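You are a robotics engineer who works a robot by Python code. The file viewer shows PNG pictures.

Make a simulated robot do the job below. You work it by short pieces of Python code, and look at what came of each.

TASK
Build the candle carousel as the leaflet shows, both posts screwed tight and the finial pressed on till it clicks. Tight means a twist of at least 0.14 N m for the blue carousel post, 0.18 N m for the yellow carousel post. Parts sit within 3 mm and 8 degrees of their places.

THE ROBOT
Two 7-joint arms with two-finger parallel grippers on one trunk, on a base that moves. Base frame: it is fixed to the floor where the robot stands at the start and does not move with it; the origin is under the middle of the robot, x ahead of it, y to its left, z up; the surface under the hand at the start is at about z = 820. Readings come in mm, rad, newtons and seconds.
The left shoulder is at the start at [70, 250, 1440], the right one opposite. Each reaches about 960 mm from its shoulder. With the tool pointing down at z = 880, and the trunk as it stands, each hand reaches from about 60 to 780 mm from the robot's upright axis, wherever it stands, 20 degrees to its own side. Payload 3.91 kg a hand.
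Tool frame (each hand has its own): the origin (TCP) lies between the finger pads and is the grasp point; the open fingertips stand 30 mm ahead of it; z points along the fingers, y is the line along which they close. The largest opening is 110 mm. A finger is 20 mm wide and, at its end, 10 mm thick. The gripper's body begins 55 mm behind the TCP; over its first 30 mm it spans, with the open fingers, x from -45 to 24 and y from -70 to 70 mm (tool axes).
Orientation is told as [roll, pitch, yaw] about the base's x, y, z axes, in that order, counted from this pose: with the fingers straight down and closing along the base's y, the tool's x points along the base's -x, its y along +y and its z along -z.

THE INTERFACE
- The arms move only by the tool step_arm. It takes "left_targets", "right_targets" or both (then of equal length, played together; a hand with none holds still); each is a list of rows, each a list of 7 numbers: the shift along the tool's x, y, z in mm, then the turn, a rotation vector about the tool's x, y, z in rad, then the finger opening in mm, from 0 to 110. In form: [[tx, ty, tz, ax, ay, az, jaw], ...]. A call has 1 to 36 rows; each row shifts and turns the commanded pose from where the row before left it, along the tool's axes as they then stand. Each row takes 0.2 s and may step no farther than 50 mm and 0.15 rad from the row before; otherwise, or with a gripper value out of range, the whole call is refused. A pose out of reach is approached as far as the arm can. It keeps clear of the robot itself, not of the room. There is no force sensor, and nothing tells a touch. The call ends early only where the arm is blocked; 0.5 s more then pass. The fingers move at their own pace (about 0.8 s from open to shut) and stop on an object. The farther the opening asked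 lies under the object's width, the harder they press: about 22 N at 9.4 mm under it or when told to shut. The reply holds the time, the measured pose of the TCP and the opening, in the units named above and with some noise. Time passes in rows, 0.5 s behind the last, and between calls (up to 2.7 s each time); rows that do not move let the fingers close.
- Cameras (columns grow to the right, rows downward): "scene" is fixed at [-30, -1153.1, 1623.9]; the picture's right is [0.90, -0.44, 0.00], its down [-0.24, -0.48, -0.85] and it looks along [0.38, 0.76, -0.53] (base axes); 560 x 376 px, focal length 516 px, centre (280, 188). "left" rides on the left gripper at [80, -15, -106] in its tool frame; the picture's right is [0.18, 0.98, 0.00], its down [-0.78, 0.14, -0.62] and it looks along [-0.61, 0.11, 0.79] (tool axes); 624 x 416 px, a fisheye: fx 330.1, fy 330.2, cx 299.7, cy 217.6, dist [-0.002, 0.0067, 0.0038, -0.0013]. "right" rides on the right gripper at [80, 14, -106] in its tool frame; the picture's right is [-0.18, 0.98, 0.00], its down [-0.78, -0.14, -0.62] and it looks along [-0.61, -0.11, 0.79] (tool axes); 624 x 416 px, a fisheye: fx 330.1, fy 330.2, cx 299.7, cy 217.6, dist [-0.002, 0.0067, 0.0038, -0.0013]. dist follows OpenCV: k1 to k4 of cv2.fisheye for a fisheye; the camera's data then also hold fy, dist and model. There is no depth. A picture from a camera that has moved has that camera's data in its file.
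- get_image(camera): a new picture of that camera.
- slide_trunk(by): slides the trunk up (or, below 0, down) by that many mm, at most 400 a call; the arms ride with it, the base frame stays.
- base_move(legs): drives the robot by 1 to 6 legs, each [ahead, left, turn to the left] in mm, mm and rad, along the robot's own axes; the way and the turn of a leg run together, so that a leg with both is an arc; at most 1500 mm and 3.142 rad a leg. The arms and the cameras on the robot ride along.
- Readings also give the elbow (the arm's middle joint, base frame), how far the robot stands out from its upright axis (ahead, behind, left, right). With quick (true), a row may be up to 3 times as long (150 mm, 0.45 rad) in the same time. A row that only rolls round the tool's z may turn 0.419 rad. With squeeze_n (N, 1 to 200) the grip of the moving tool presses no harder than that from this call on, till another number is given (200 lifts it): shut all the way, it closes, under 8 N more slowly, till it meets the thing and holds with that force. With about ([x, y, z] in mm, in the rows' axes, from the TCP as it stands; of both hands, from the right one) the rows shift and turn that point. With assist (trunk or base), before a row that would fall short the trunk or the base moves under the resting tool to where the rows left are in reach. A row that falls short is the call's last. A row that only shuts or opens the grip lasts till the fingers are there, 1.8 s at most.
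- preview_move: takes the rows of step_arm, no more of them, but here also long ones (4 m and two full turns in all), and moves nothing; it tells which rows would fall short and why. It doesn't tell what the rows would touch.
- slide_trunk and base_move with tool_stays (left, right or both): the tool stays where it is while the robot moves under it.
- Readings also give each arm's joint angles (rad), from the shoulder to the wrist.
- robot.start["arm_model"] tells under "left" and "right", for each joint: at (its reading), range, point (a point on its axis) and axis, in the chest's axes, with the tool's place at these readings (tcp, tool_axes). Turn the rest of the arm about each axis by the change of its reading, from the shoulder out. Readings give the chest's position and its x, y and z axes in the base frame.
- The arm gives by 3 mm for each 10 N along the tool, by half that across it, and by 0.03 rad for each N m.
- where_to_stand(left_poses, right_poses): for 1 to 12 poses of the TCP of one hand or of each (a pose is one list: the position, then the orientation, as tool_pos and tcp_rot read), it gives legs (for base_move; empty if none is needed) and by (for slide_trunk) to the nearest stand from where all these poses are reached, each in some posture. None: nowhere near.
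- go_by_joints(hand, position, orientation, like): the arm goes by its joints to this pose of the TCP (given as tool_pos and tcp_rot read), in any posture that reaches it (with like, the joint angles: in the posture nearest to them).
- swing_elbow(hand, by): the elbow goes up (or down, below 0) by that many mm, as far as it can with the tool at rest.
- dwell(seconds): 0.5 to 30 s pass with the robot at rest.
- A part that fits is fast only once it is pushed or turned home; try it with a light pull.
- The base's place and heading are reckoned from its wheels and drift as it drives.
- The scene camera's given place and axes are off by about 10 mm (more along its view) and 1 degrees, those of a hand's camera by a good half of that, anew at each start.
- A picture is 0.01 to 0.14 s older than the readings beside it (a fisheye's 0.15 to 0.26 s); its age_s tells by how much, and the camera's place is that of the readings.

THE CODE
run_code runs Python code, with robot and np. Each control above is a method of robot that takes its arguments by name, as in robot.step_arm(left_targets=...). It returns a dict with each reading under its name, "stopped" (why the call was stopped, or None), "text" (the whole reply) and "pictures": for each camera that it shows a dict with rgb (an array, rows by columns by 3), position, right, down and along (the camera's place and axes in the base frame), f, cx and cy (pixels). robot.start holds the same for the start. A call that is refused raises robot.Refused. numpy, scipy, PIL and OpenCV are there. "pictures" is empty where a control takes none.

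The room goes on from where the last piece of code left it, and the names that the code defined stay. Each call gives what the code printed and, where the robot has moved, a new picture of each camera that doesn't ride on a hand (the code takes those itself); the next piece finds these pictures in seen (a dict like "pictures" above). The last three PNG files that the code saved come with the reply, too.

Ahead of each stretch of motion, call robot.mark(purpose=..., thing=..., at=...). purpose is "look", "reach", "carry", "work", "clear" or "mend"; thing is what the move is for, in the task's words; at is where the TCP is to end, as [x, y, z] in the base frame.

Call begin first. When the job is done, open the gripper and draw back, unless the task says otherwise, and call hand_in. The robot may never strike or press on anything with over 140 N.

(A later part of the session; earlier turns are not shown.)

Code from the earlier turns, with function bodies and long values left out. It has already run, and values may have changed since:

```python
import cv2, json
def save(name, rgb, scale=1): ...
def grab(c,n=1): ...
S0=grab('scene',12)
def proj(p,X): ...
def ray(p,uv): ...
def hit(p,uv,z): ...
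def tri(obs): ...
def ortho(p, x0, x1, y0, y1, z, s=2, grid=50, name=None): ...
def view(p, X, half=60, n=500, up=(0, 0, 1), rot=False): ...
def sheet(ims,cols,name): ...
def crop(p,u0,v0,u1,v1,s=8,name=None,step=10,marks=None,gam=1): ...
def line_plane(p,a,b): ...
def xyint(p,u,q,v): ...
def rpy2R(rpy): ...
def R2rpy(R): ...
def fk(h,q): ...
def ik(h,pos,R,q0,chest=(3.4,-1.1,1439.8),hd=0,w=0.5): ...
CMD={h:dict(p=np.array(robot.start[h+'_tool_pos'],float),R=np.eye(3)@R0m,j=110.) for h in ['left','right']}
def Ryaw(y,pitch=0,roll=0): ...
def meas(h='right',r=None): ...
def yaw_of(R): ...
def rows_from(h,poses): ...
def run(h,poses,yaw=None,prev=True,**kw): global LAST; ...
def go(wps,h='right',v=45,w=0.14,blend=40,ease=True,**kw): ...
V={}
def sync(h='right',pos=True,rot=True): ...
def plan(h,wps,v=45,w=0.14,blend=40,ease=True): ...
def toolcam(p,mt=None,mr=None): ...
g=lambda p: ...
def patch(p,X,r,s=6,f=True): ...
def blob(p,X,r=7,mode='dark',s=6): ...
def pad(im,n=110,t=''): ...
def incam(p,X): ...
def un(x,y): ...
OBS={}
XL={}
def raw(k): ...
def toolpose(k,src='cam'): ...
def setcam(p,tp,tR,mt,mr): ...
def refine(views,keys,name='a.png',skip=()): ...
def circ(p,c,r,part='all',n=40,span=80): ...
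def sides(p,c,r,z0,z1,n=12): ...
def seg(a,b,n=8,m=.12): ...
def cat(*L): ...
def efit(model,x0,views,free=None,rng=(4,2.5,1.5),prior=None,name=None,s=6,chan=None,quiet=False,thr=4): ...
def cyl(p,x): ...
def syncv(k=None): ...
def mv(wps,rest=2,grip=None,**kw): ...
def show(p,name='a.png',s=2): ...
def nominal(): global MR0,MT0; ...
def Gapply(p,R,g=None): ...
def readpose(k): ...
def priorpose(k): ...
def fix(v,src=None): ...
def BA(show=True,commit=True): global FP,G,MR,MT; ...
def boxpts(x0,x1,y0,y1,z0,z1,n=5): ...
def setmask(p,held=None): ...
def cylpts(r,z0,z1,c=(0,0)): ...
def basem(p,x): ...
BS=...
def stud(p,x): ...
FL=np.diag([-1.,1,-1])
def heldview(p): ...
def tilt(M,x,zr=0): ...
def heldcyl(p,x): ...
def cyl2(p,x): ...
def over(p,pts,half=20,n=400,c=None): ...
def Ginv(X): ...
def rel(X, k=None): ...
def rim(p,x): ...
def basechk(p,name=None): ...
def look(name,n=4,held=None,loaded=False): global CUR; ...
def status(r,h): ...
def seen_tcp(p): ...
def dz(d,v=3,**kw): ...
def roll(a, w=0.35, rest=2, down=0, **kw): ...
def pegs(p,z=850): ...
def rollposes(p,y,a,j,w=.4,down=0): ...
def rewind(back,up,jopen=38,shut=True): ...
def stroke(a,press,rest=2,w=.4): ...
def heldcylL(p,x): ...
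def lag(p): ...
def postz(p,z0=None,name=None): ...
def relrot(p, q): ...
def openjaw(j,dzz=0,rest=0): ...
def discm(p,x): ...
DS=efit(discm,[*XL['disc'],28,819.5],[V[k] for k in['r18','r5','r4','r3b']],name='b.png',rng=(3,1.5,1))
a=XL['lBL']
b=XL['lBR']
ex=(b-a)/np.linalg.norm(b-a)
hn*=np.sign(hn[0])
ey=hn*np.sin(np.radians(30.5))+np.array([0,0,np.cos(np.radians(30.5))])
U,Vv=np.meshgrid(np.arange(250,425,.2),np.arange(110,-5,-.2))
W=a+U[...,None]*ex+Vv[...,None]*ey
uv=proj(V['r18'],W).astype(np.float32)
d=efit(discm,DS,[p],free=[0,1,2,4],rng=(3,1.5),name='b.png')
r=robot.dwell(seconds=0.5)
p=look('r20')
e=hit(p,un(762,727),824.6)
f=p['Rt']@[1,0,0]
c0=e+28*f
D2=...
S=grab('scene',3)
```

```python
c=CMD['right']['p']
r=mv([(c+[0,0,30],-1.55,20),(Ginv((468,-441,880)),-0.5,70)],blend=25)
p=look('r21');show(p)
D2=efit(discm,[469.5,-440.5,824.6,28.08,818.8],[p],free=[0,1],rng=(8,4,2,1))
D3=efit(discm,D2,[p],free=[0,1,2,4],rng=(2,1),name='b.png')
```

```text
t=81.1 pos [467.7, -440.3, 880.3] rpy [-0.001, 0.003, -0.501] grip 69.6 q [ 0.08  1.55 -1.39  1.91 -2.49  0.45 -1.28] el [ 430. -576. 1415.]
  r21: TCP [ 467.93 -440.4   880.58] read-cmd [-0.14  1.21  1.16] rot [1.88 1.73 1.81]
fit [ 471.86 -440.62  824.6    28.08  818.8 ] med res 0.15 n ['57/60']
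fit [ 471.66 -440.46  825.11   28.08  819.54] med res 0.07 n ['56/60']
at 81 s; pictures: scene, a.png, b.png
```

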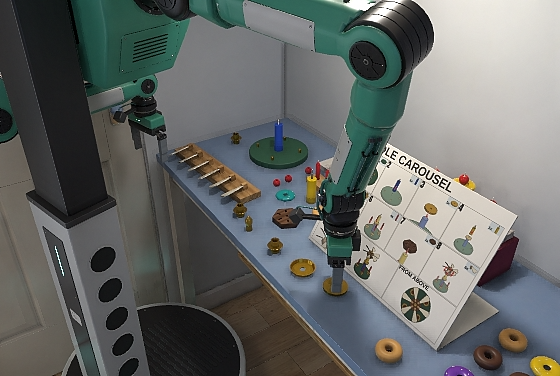

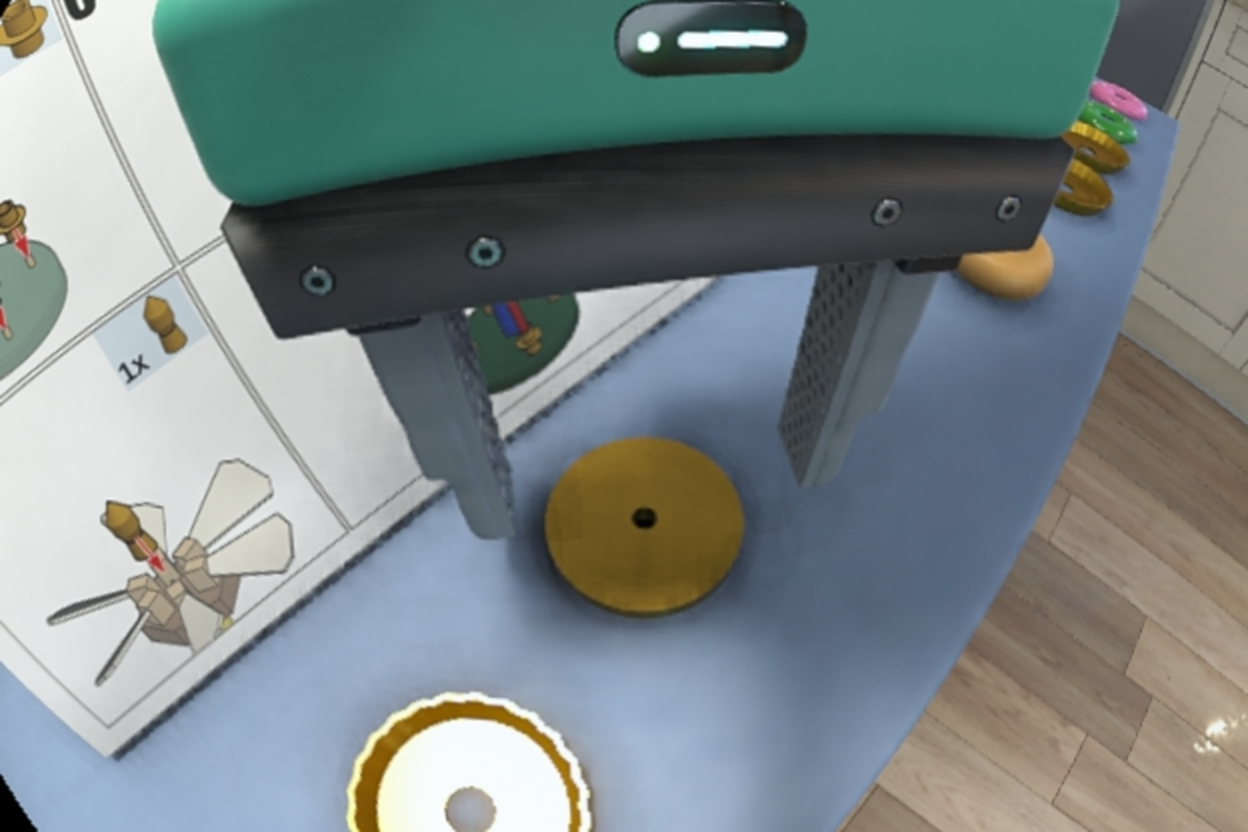

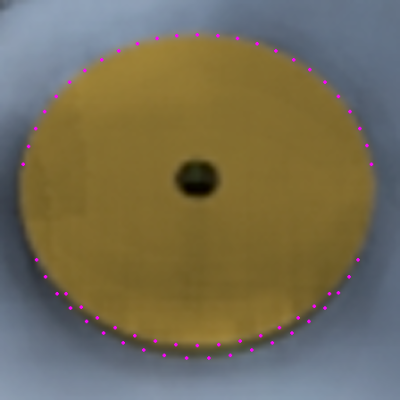

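```python
r=mv([(rel((471.7,-440.5,847.3),'r21'),None,63)],v=18)
p=look('r22',loaded=True);show(p)
d=efit(discm,D3,[p],free=[0,1,2,4],rng=(4,2,1),name='b.png');t=FL@p['Rt'].T@(d[:3]-p['P']);print('disc top in tool',t)
p0=V['r21'];print('expected if free', (p0['P']+p['cmd'][0]-p0['cmd'][0])[2]-D3[2])
```

```text
t=82.4 pos [473.4, -441.9, 848.8] rpy [0.0, -0.004, -0.499] grip 62.6 q [ 0.07  1.47 -1.38  1.82 -2.5   0.43 -1.29] el [ 427. -574. 1385.]
  r22: TCP [ 472.61 -441.36  849.35] read-cmd [ 0.88 -0.21  2.63] rot [-0.82 -5.01  2.56]
fit [ 472.29 -440.03  825.53   28.08  820.  ] med res 0.09 n ['56/60']
disc top in tool [ -1.03   1.02 -23.82]
expected if free 22.18547208808002
at 82 s; pictures: scene, a.png, b.png
```

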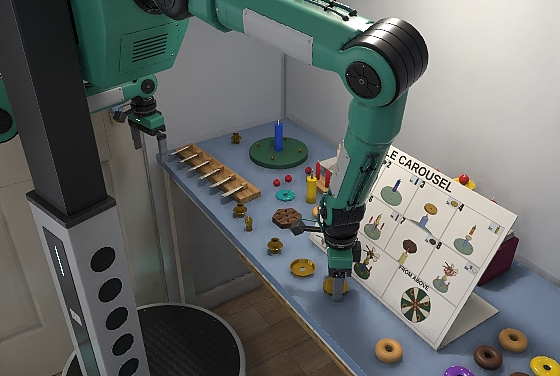

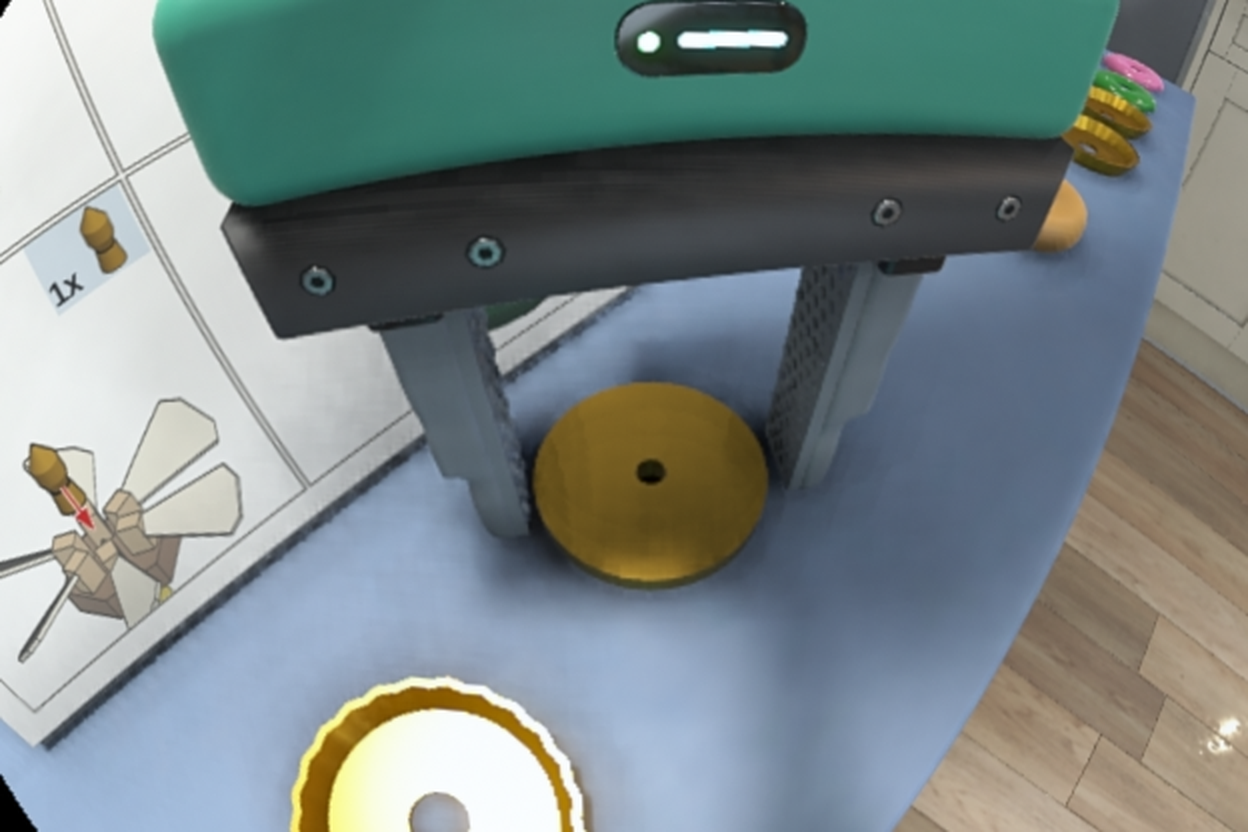

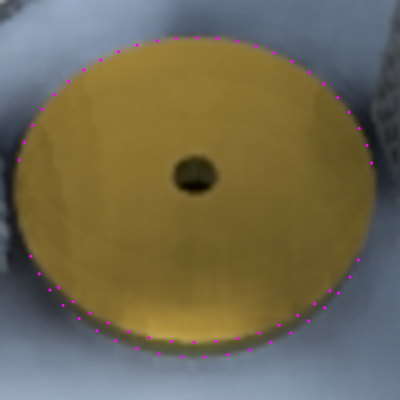

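```python
c=CMD['right']['p']
r=mv([(c+[-.4,1.1,1.2],None,None)],rest=0,ease=False)
c=CMD['right'];r=run('right',[(c['p'],c['R'],50)]+[(c['p'],c['R'],50)]*2,squeeze_n=6)
p=look('r23');show(p)
d=efit(discm,d,[p],free=[0,1,2,4],rng=(4,2,1));t=FL@p['Rt'].T@(d[:3]-p['P']);print('disc top in tool',t)
```

```text
t=82.7 pos [473.5, -441.9, 848.8] rpy [0.0, -0.004, -0.499] grip 62.6 q [ 0.07  1.48 -1.38  1.82 -2.5   0.43 -1.29] el [ 427. -574. 1385.]
t=84.1 pos [472.3, -440.7, 849.9] rpy [0.001, -0.002, -0.501] grip 53.1 q [ 0.07  1.47 -1.38  1.82 -2.49  0.44 -1.29] el [ 427. -574. 1383.]
  r23: TCP [ 471.62 -440.23  848.68] read-cmd [ 0.57 -0.35  1.52] rot [ 0.62 -2.27  0.9 ]
fit [ 471.61 -440.46  824.65   28.08  818.88] med res 0.1 n ['48/60']
disc top in tool [  0.08  -0.2  -24.03]
at 84 s; pictures: scene, a.png
```

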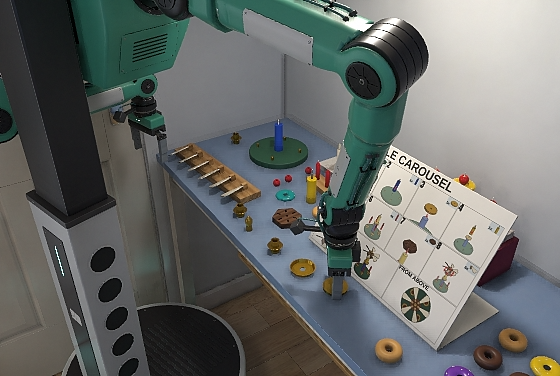

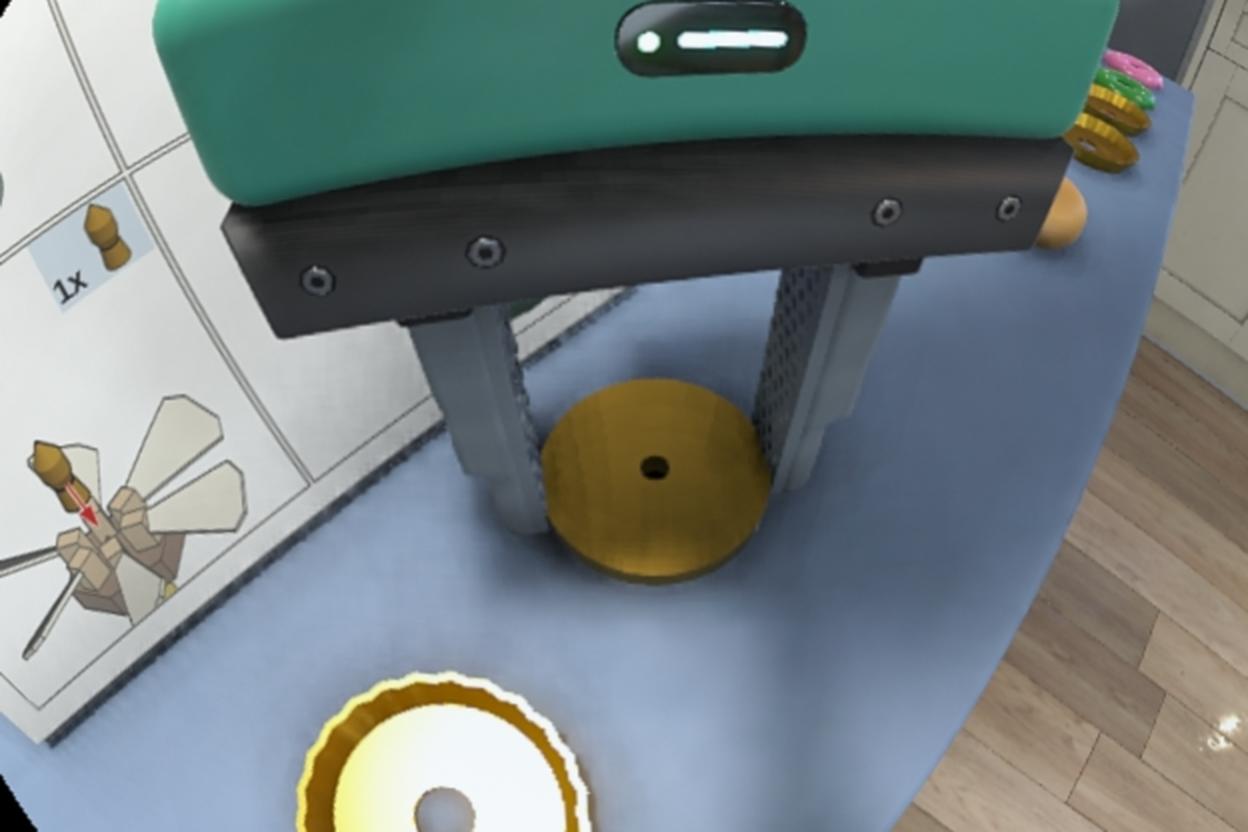

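```python
robot.mark(purpose='carry',thing='flat disc',at=[626.3,168.7,958])
c=CMD['right']['p'].copy()
r=mv([(c+[-3,0,25],None,None)],v=12,rest=0)
if not 50.8<r['right_grip_width']<56: raise RuntimeError('grip')
r=mv([((462,-435,950),-0.45,None),((490,-180,1005),-0.1,None),(Ginv((600,150,1030)),0.25,None),(Ginv((626.3,168.7,1000)),0.3,None)],blend=60,v=40)
HD=cylpts(28.5,24,30)
p=look('r24',held=HD);show(p)
def helddisc(p,x): return tilt(cat(circ(p,np.array(x[:3]),x[3],'far',n=50,span=55),circ(p,np.array([x[0],x[1],x[2]-x[4]]),x[3],'near',n=50,span=60),circ(p,np.array(x[:3]),x[7],'all',n=24)),x[5:7],x[2])
hd_=efit(helddisc,[0,0,-24,28.08,5.8,0,0,3.5],[heldview(p)],free=[0,1,2,7],name='b.png')
seen_tcp(p)
```

```text
t=85.2 pos [468.5, -441.2, 874.1] rpy [-0.001, -0.002, -0.501] grip 53.1 q [ 0.07  1.54 -1.38  1.9  -2.5   0.45 -1.27] el [ 428. -578. 1410.]
t=90.5 pos [624.9, 170.7, 998.1] rpy [-0.001, -0.001, 0.299] grip 53.1 q [ 0.85  0.32 -1.24  1.54 -2.25  1.6  -1.95] el [ 578. -199. 1194.]
  r24: TCP [625.52 169.8  999.18] read-cmd [-1.56  2.21 -1.64] rot [ 0.32 -2.52  0.9 ]
fit [  0.22  -0.23 -24.29  28.08   5.8    0.     0.     3.45] med res 0.12 n ['69/74']
  TCP by rim [628.6  168.84 993.17] minus cmd [ 2.3   0.14 -6.83]
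at 91 s; pictures: scene, a.png, b.png
```

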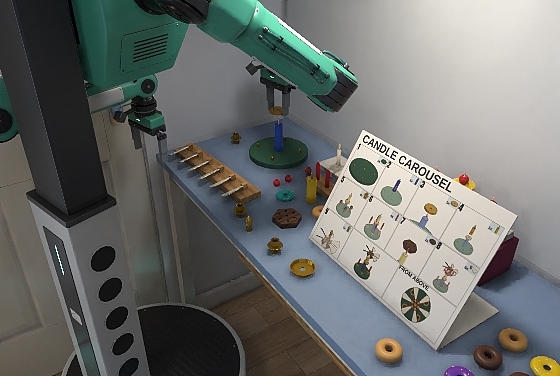

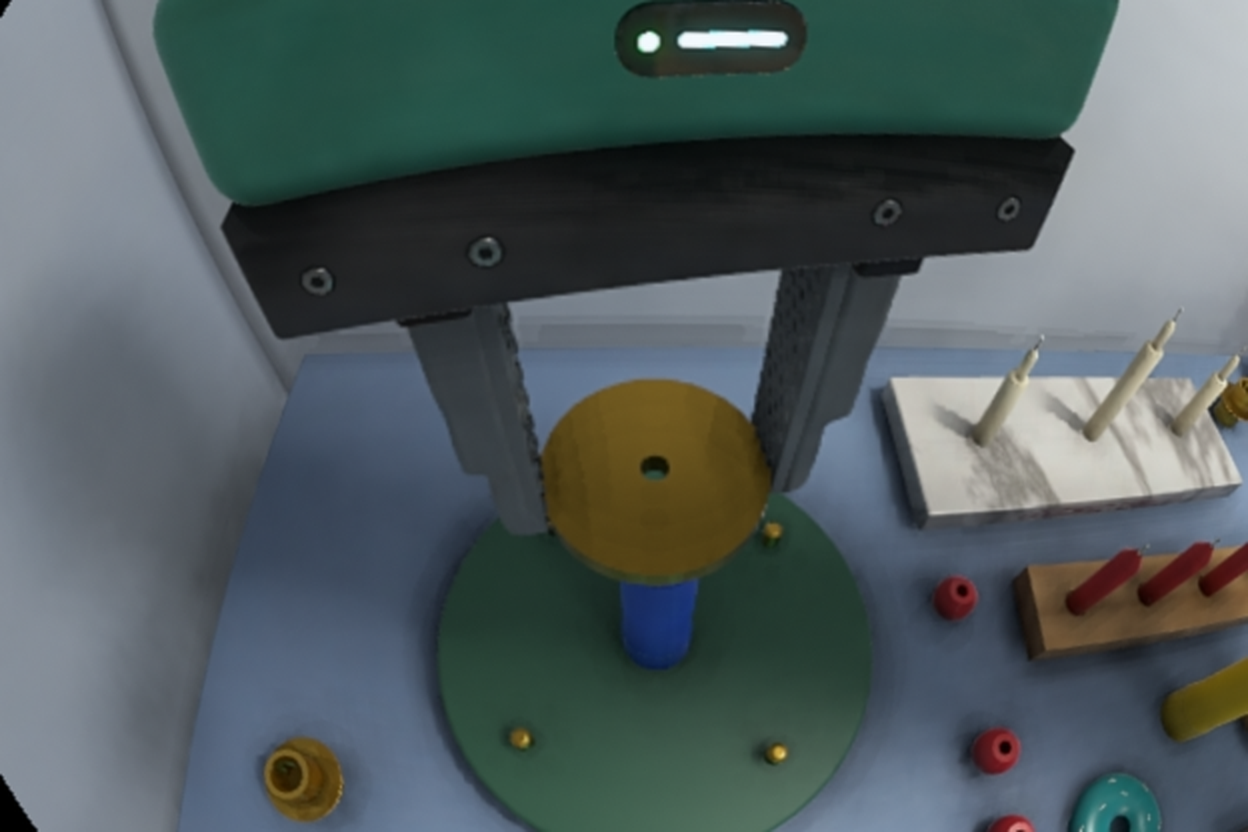

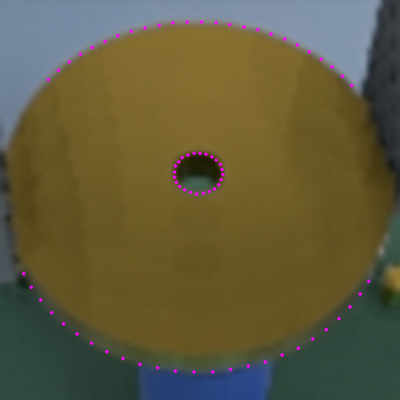

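```python
p=V['r24']
x=efit(rim,BS[:4],[p],free=[0,1,2],rng=(4,2.5,1.5),chan=(0,-1,1),name='a.png');i1=efit.ims[0]
x2=efit(rim,BS[:4],[p],free=[0,1],rng=(4,2.5,1.5),chan=(0,-1,1));i2=efit.ims[0]
def postlow(p,x): return cat(circ(p,np.array(x[:3]),x[3],'near',span=80),sides(p,np.array(x[:3]),x[3],x[2]+2,x[2]+50))
x3=efit(postlow,[*BS[:2],839.3,14],[p],free=[0,1,3],rng=(4,2,1.5));i3=efit.ims[0]
sheet([i1,i2,i3],3,'a.png');pegs(p)
for k in['r7','r10','r15','r17']: print(k,efit(rim,BS[:4],[V[k]],free=[0,1,2],rng=(4,2.5,1.5),chan=(0,-1,1),quiet=True),V[k]['P'])
```

```text
fit [625.75 167.53 838.58  93.94] med res 0.09 n ['78/140']
fit [625.76 167.54 838.95  93.94] med res 0.12 n ['78/140']
fit [625.92 167.28 839.3   13.63] med res 0.27 n ['44/44']
  peg shifts [('p1', [-0.2, -1.5]), ('p2', [-0.3, -1.1]), ('p4', [-0.4, -1.6])]
r7 [626.26 168.26 838.8   93.94] [630.41 167.24 973.29]
r10 [625.43 168.31 837.97  93.94] [625.92 169.54 912.28]
r15 [624.78 169.24 838.09  93.94] [625.25 170.57 908.31]
r17 [625.18 168.9  838.24  93.94] [625.22 170.99 903.38]
at 91 s; pictures: a.png
```

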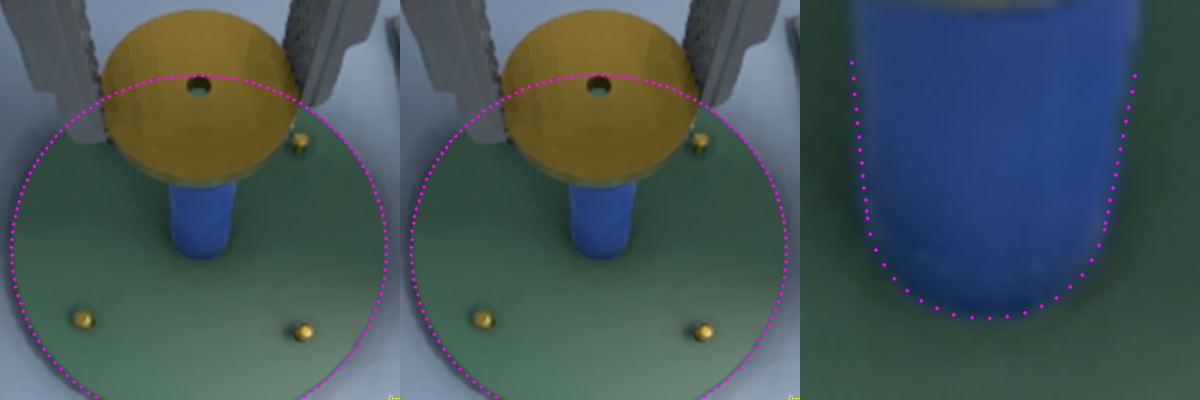

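```python
def basein(p,x0=None,name=None):
    x=efit(rim,BS[:4] if x0 is None else x0,[p],free=[0,1,2],rng=(4,2.5,1.5),chan=(0,-1,1),quiet=True,name=name);return x[:3]
def seen_tcp(p):
    x=basein(p);t=p['P']-(x-BS[:3]);c=Gapply(*p['cmd'])[0];print('  TCP by rim',t,'minus cmd',t-c);return t
BS[:3]=[626.1,168.2,838.7]
def toward(p,X,off,z):
    # command point that puts the held point `off` (upright tool frame) over world point X as seen in view p
    o=p['Rt']@FL@np.array(off,float);return p['cmd'][0]+np.r_[(np.array(X[:2])-o[:2]-p['P'][:2]),z-p['P'][2]]
tg=toward(p,[625.85,167.4],[.22,-.23,-30],977)
r=mv([(tg,None,None)],v=14)
p=look('r25',held=HD);b=basein(p);print('base',b,'hole',p['P']+p['Rt']@FL@[.22,-.23,-30]);show(p)
```

```text
t=91.8 pos [624.5, 167.6, 978.5] rpy [-0.001, -0.001, 0.299] grip 53.1 q [ 0.83  0.33 -1.25  1.52 -2.27  1.56 -1.96] el [ 576. -201. 1184.]
  r25: TCP [625.37 166.91 978.19] read-cmd [-1.85  0.92  0.73] rot [ 0.16 -3.01  0.64]
base [626.98 169.24 838.58] hole [625.69 166.72 948.19]
at 92 s; pictures: scene, a.png
```

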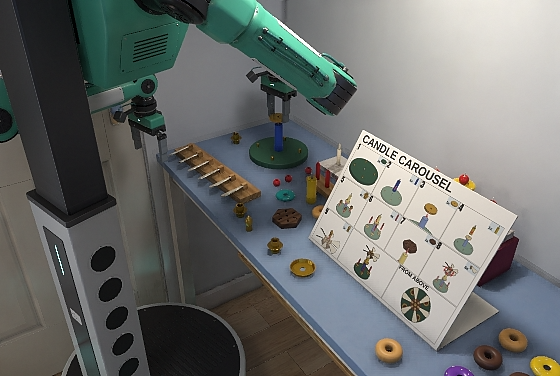

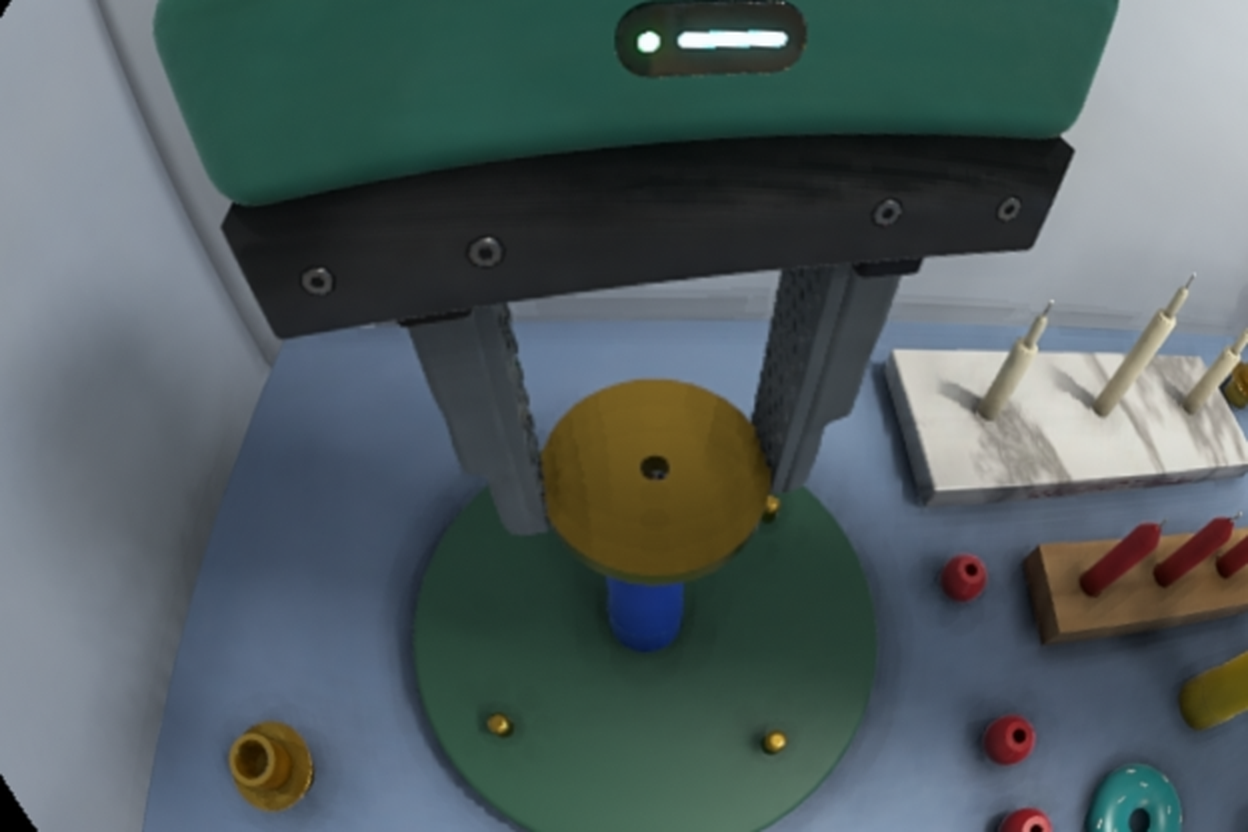

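```python
tg=toward(p,b,[.22,-.23,-30],976.5)
print(tg-CMD['right']['p'])
r=mv([(tg,None,None)],v=2,ease=False)
p=look('r26',held=HD);b=basein(p);print('base',b,'hole',p['P']+p['Rt']@FL@[.22,-.23,-30]);relrot(V['r25'],p)
sheet([over(V[k],proj0,22) for k in['r25','r26'] for proj0 in[(V[k]['P']+V[k]['Rt']@FL@[.22,-.23,-24.3])[None]]],2,'a.png')
```

```text
[ 1.29  2.51 -1.69]
t=92.7 pos [626.3, 168.4, 976.1] rpy [-0.001, -0.003, 0.299] grip 53.1 q [ 0.83  0.32 -1.25  1.51 -2.27  1.56 -1.96] el [ 576. -199. 1186.]
  r26: TCP [626.77 168.66 976.12] read-cmd [-1.64 -0.61 -0.02] rot [ 1.03 -3.51  0.25]
base [626.65 169.12 838.15] hole [627.1  168.49 946.13]
  turned 0.7 mrad, commanded 0.0; shift [ 1.77  1.79 -1.36] tilt [0.88 0.92] n 59 (3 on base) res 0.13
at 93 s; pictures: scene, a.png
```

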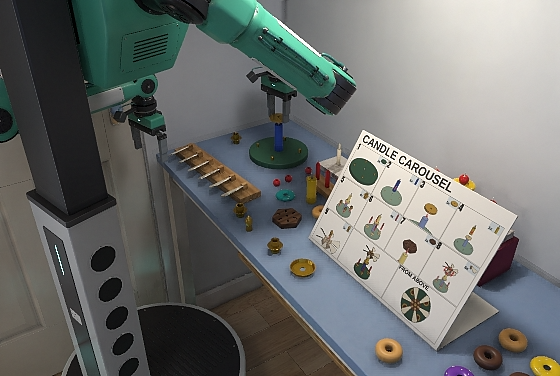

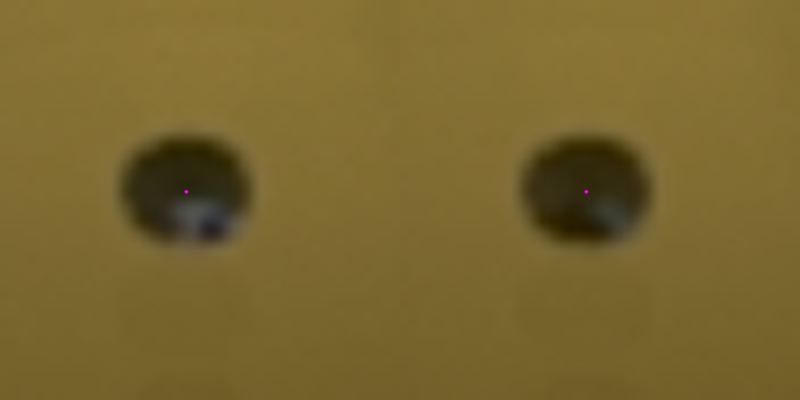

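```python
tg=toward(p,b,[.22,-.23,-30],975.3)
r=mv([(tg,None,None)],v=2,ease=False,rest=0)
r=dz(-7,v=2.5)
p=look('r27',held=HD);b=basein(p);print('base',b,'hole',p['P']+p['Rt']@FL@[.22,-.23,-30])
efit(helddisc,hd_,[heldview(p)],free=[0,1,2,5]);show(p)
```

```text
t=93.1 pos [626.3, 168.4, 976.1] rpy [-0.002, -0.004, 0.297] grip 53.1 q [ 0.83  0.32 -1.25  1.51 -2.27  1.56 -1.96] el [ 576. -199. 1186.]
t=94.2 pos [626.8, 168.7, 969.0] rpy [-0.003, 0.001, 0.298] grip 53.1 q [ 0.83  0.32 -1.26  1.49 -2.27  1.54 -1.97] el [ 570. -197. 1184.]
  r27: TCP [627.02 169.05 968.32] read-cmd [-0.23 -1.07  0.02] rot [-0.75 -1.46 -0.38]
base [626.47 168.99 838.86] hole [627.3  168.83 938.32]
fit [  3.2   -0.64 -27.78  28.08   5.8    0.28   0.     3.45] med res 0.27 n ['63/74']
at 94 s; pictures: scene, a.png
```

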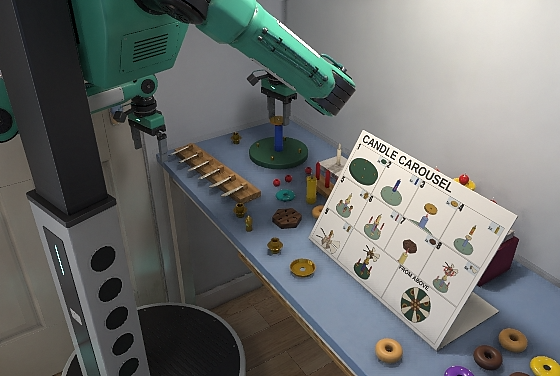

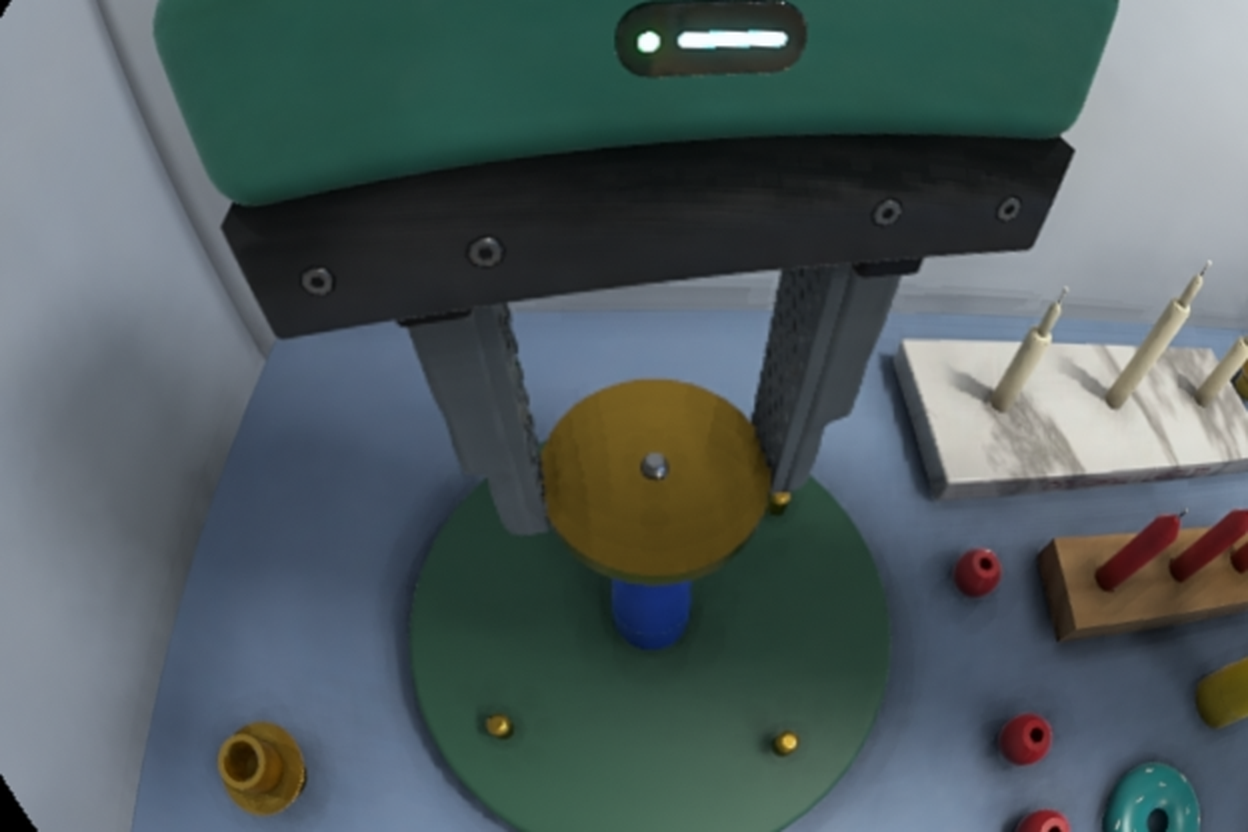

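```python
YE=efit(cyl2,[582,-113,819.3,897,13.5],[V[k] for k in['r0','r1','r2']],name='b.png',chan=(.5,.5,-1),rng=(7,4,2,1.5))
r=dz(-11.5,v=4,rest=1)
p=look('r28',held=HD,loaded=True);seen_tcp(p);efit(helddisc,hd_,[heldview(p)],free=[0,1,2]);show(p)
```

```text
fit [ 590.93 -111.55  816.88  892.1    12.94] med res 0.2 n ['50/64', '60/64', '61/64']
t=95.5 pos [627.4, 168.1, 958.4] rpy [-0.003, -0.001, 0.3] grip 53.1 q [ 0.81  0.31 -1.25  1.46 -2.29  1.53 -1.99] el [ 570. -198. 1178.]
  r28: TCP [626.57 168.92 957.56] read-cmd [-0.55 -0.65  0.75] rot [-0.9  -2.24  1.83]
  TCP by rim [626.55 168.52 958.85] minus cmd [-0.56 -1.05  2.04]
fit [  0.48  -0.19 -22.91  28.08   5.8    0.     0.     3.45] med res 0.1 n ['57/74']
at 95 s; pictures: scene, b.png, a.png
```

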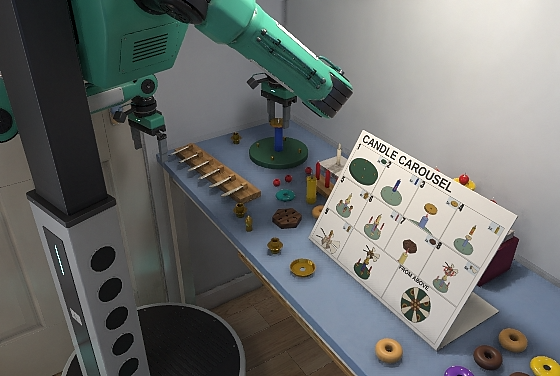

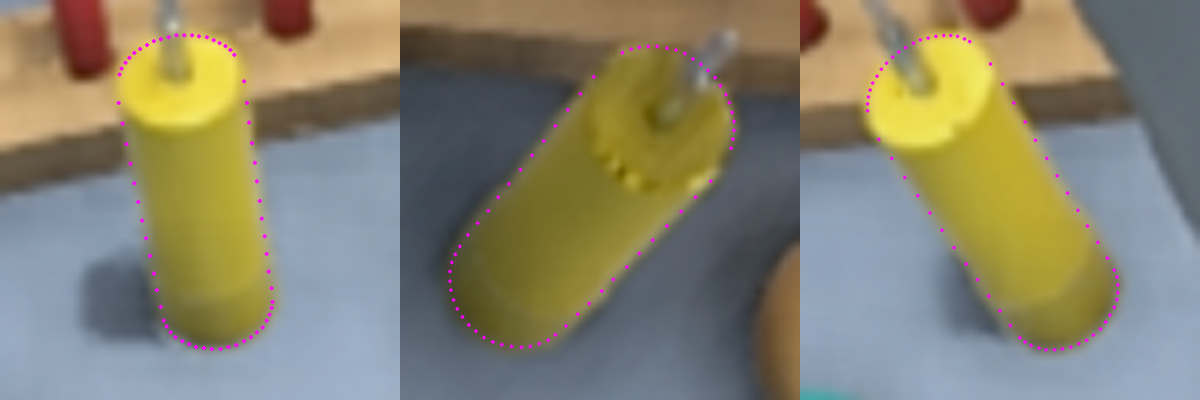

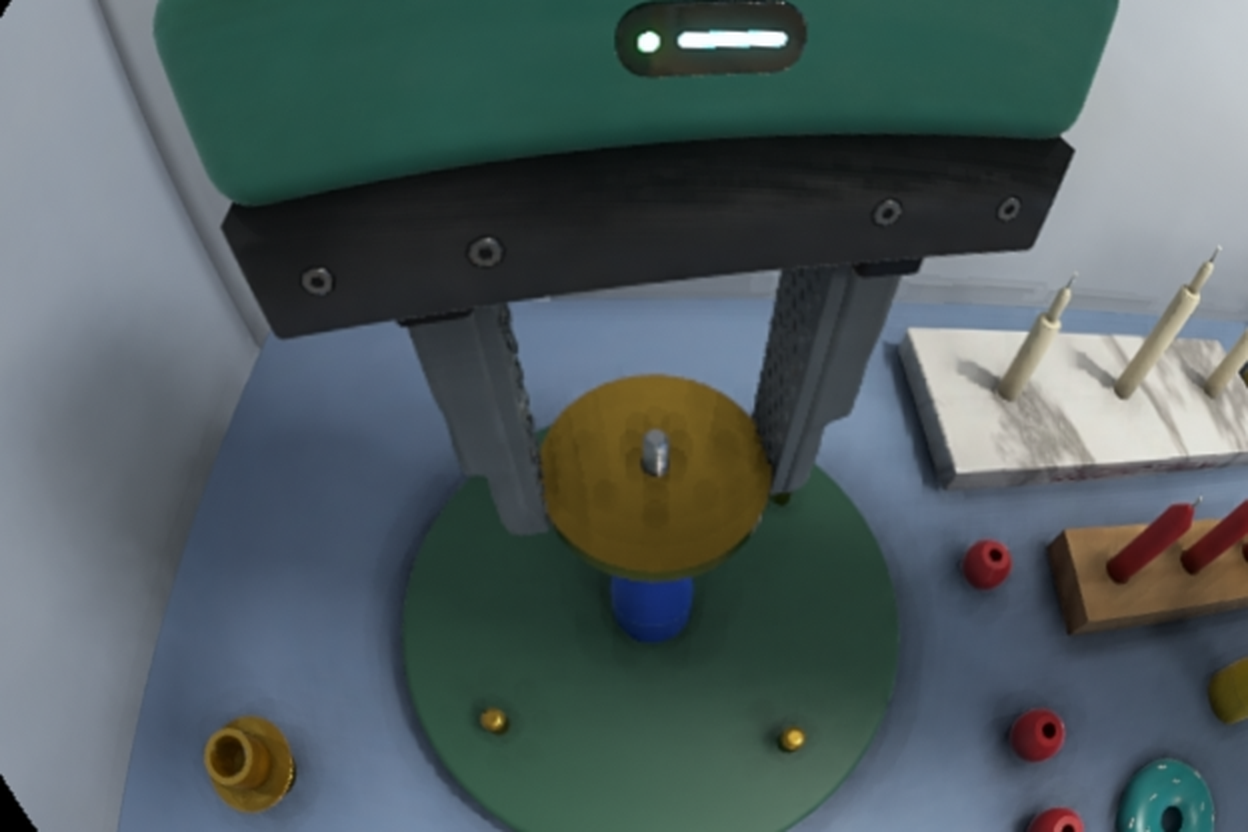

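```python
robot.mark(purpose='clear',thing='flat disc',at=[626,169,1000])
c=CMD['right']['p'].copy()
run('right',[(c,CMD['right']['R'],68)],squeeze_n=200)
r=mv([(c+[0,0,35],None,None)],v=30)
p=look('r29');show(p)
b=basein(p);print('base',b)
D4=efit(discm,[*b[:2],935,28.08,929.2],[p],free=[0,1,2,4],rng=(4,2,1),name='b.png')
robot.mark(purpose='reach',thing='yellow carousel post',at=[YE[0],YE[1],882])
r=mv([(c+[-10,-40,55],None,60),(Ginv((YE[0]-5,YE[1]+30,1000)),0.45,50),(Ginv((YE[0],YE[1],965)),0.45,48)])
p=look('r30');show(p,'c.png')
Y2=efit(cyl2,[*YE[:2],819.3,893,13],[p,V['r0'],V['r1'],V['r2']],chan=(.5,.5,-1),rng=(5,3,2,1.5),free=[0,1,3,4])
Y3=efit(cyl2,Y2,[p],chan=(.5,.5,-1),rng=(3,2,1.5),free=[0,1],name='b.png')
```

```text
t=96.0 pos [625.6, 169.1, 955.3] rpy [-0.003, 0.001, 0.3] grip 68.0 q [ 0.81  0.31 -1.25  1.46 -2.29  1.52 -1.99] el [ 565. -196. 1179.]
t=97.2 pos [626.2, 170.2, 989.8] rpy [-0.003, -0.001, 0.3] grip 68.0 q [ 0.84  0.32 -1.24  1.53 -2.26  1.59 -1.96] el [ 575. -196. 1188.]
  r29: TCP [625.92 169.74 991.01] read-cmd [-2.47  0.26 -1.59] rot [-1.21 -2.38  1.72]
base [626.39 169.16 839.33]
fit [627.31 169.45 936.82  28.08 931.55] med res 0.14 n ['49/60']
t=100.1 pos [590.4, -111.0, 966.7] rpy [-0.002, -0.002, 0.445] grip 48.1 q [ 0.6   1.   -1.24  2.03 -2.25  1.34 -2.17] el [ 517. -461. 1256.]
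  r30: TCP [ 590.36 -111.14  965.49] read-cmd [-1.15  0.81  0.99] rot [ 0.5  -3.59 -3.2 ]
fit [ 590.12 -111.1   819.3   892.     13.39] med res 0.45 n ['52/64', '49/64', '60/64', '60/64']
fit [ 589.97 -110.38  819.3   892.     13.39] med res 0.31 n ['59/64']
at 100 s; pictures: scene, a.png, c.png, b.png
```

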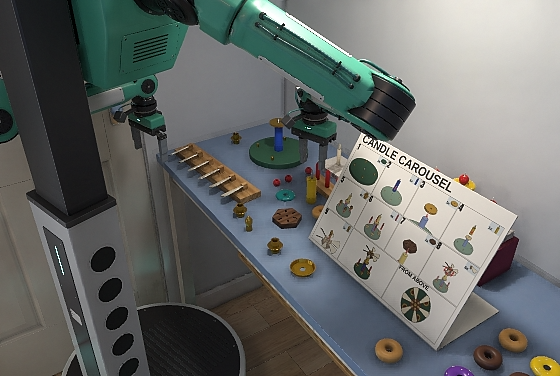

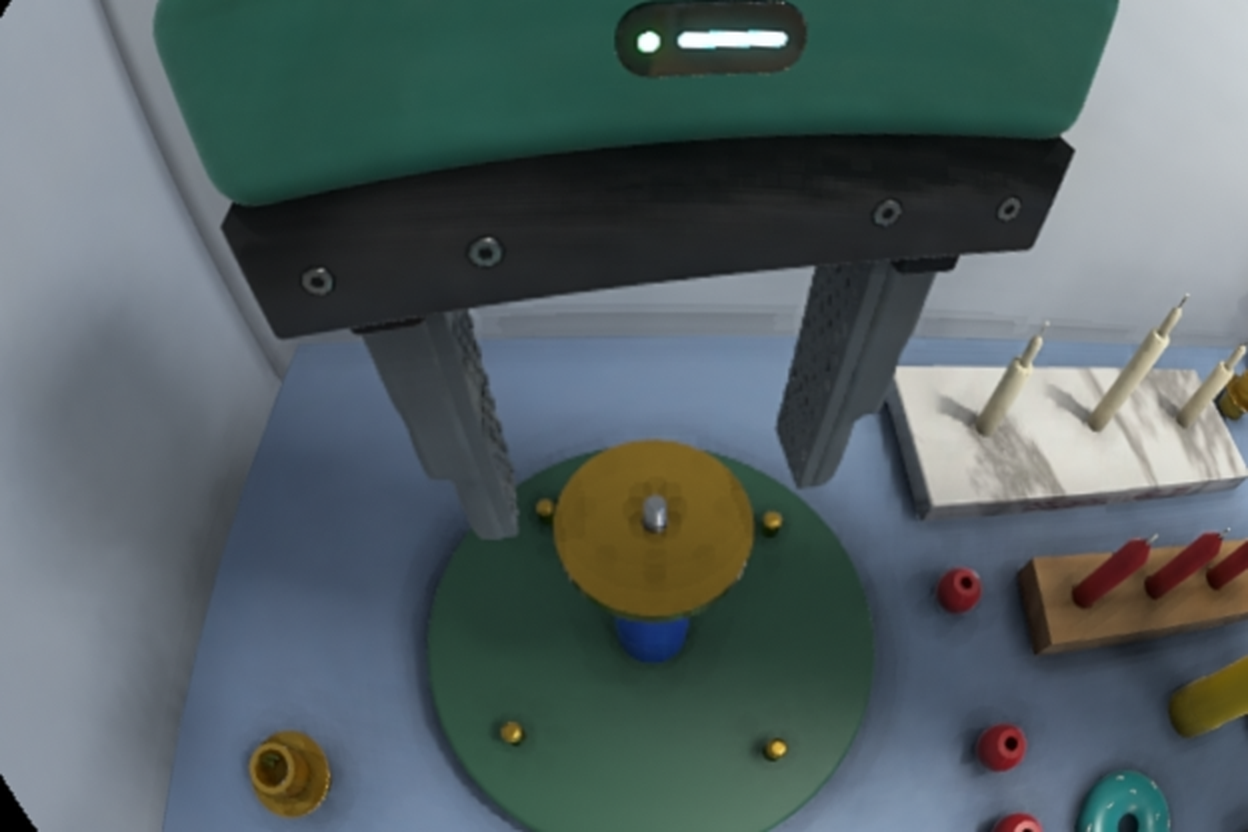

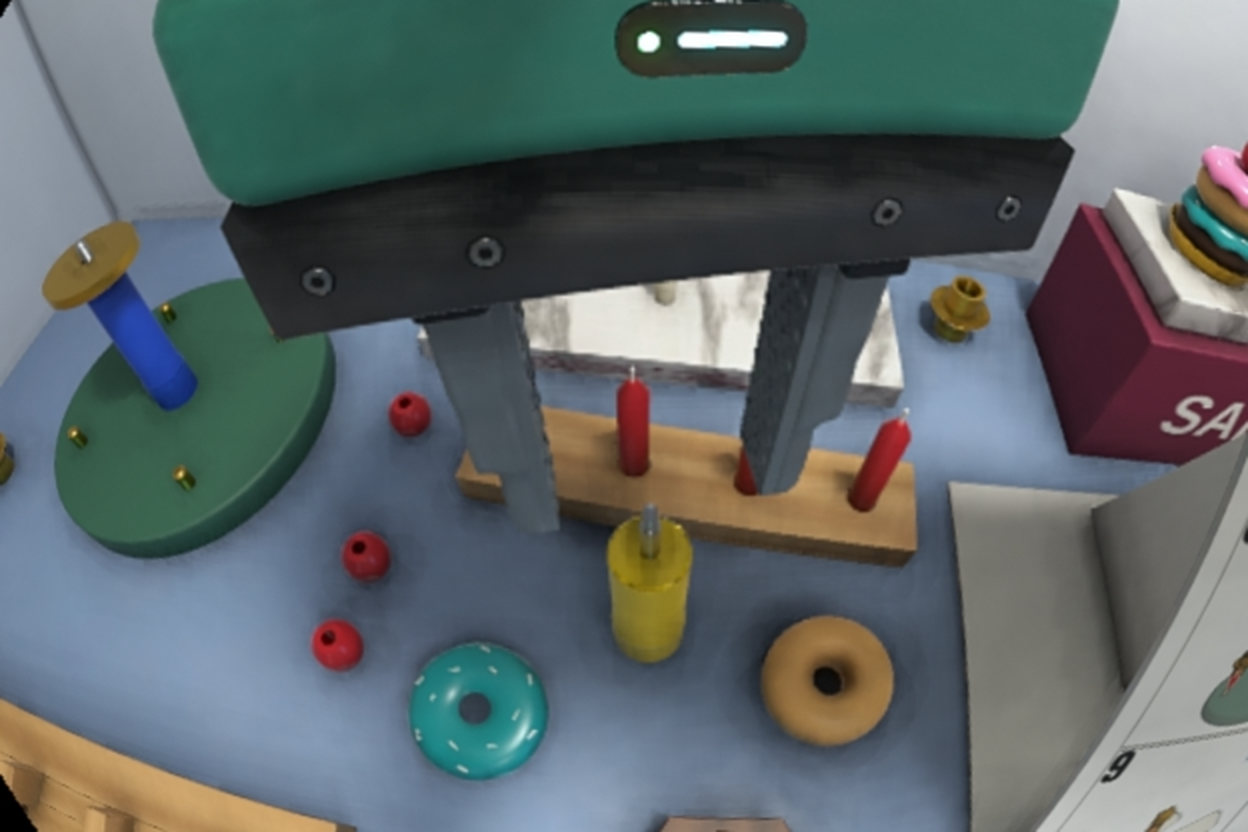

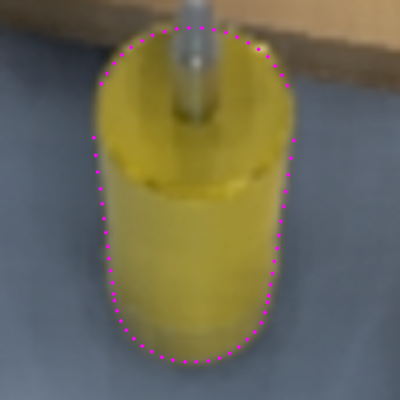

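```python
r=mv([(rel((590,-110.5,879),'r30'),None,38)],v=35)
p=look('r31');show(p)
Y4=efit(cyl2,Y3,[p],chan=(.5,.5,-1),rng=(5,3,1.5),free=[0,1,3,4],name='b.png');print(FL@p['Rt'].T@(np.r_[Y4[:2],870]-p['P']))
```

```text
t=101.9 pos [589.7, -110.8, 877.5] rpy [-0.008, 0.0, 0.447] grip 38.4 q [ 0.53  0.91 -1.29  1.83 -2.34  1.2  -2.21] el [ 508. -442. 1217.]
  r31: TCP [ 590.08 -110.76  878.04] read-cmd [-0.81  0.52 -0.93] rot [-5.16 -3.99 -1.45]
fit [ 591.12 -111.76  819.3   893.52   13.7 ] med res 0.07 n ['38/64']
[ 0.51 -1.31 -8.05]
at 102 s; pictures: scene, a.png, b.png
```

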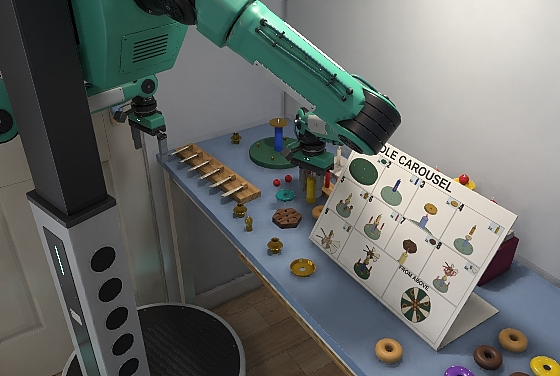

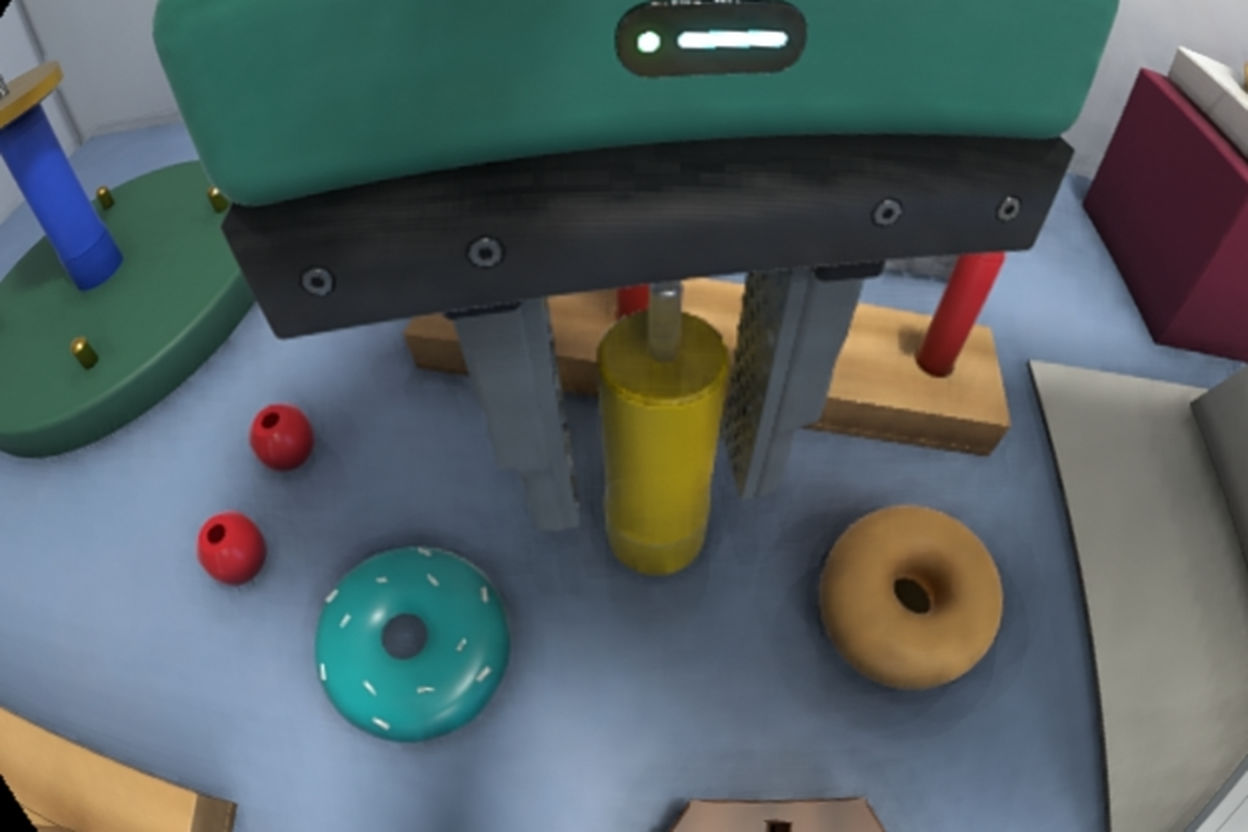

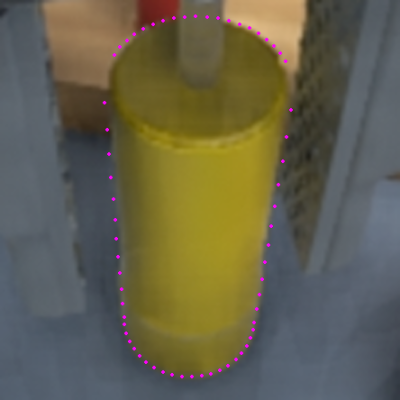

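```python
r=mv([(CMD['right']['p']+[1.0,-1.0,0],None,33)],grip=0,rest=1)
p=look('r32',n=2);zY=819.3-p['P'][2];print('bottom in hand',zY)
if not 23<r['right_grip_width']<29: raise RuntimeError('grip')
robot.mark(purpose='carry',thing='yellow carousel post',at=[626.3,168.7,996])
c=CMD['right']['p'].copy()
r=mv([(c+[0,0,110],0.5,None),(Ginv((610,80,1050)),0.95,None),(Ginv((626.3,168.5,1050)),1.25,None)],blend=60)
HY=cylpts(14,-16,59)
p=look('r33',held=HY);show(p)
def heldY(p,x):
    c=np.array(x[:3]);t=np.array([x[0],x[1],x[2]+x[3]])
    return cat(circ(p,c,x[4],'near',span=80),circ(p,t,x[4]-.5,'far',span=50),sides(p,c,x[4],x[2]+2,-40))
hy=efit(heldY,[0,0,zY,74.2,13.9],[heldview(p)],free=[0,1,3,4],name='b.png',chan=(.5,.5,-1))
print('base',basein(p))
```

```text
t=103.1 pos [591.7, -110.6, 877.4] rpy [-0.004, 0.001, 0.447] grip 25.9 q [ 0.53  0.91 -1.29  1.83 -2.33  1.2  -2.21] el [ 508. -442. 1217.]
  r32: TCP [ 591.11 -111.75  877.77] read-cmd [-0.74  0.54 -1.48] rot [-2.62 -1.06 -1.31]
bottom in hand -58.465925009405396
t=106.5 pos [626.1, 169.1, 1050.2] rpy [0.002, -0.001, 1.247] grip 25.9 q [ 1.    0.37 -1.33  1.62 -2.1   1.61 -2.81] el [ 611. -205. 1238.]
  r33: TCP [ 625.89  168.92 1050.23] read-cmd [-0.82  0.84  0.46] rot [ 3.4   0.44 -1.23]
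fit [ -0.7   -0.07 -58.47  74.22  13.55] med res 0.17 n ['59/64']
base [625.04 167.1  838.02]
at 107 s; pictures: scene, a.png, b.png
```

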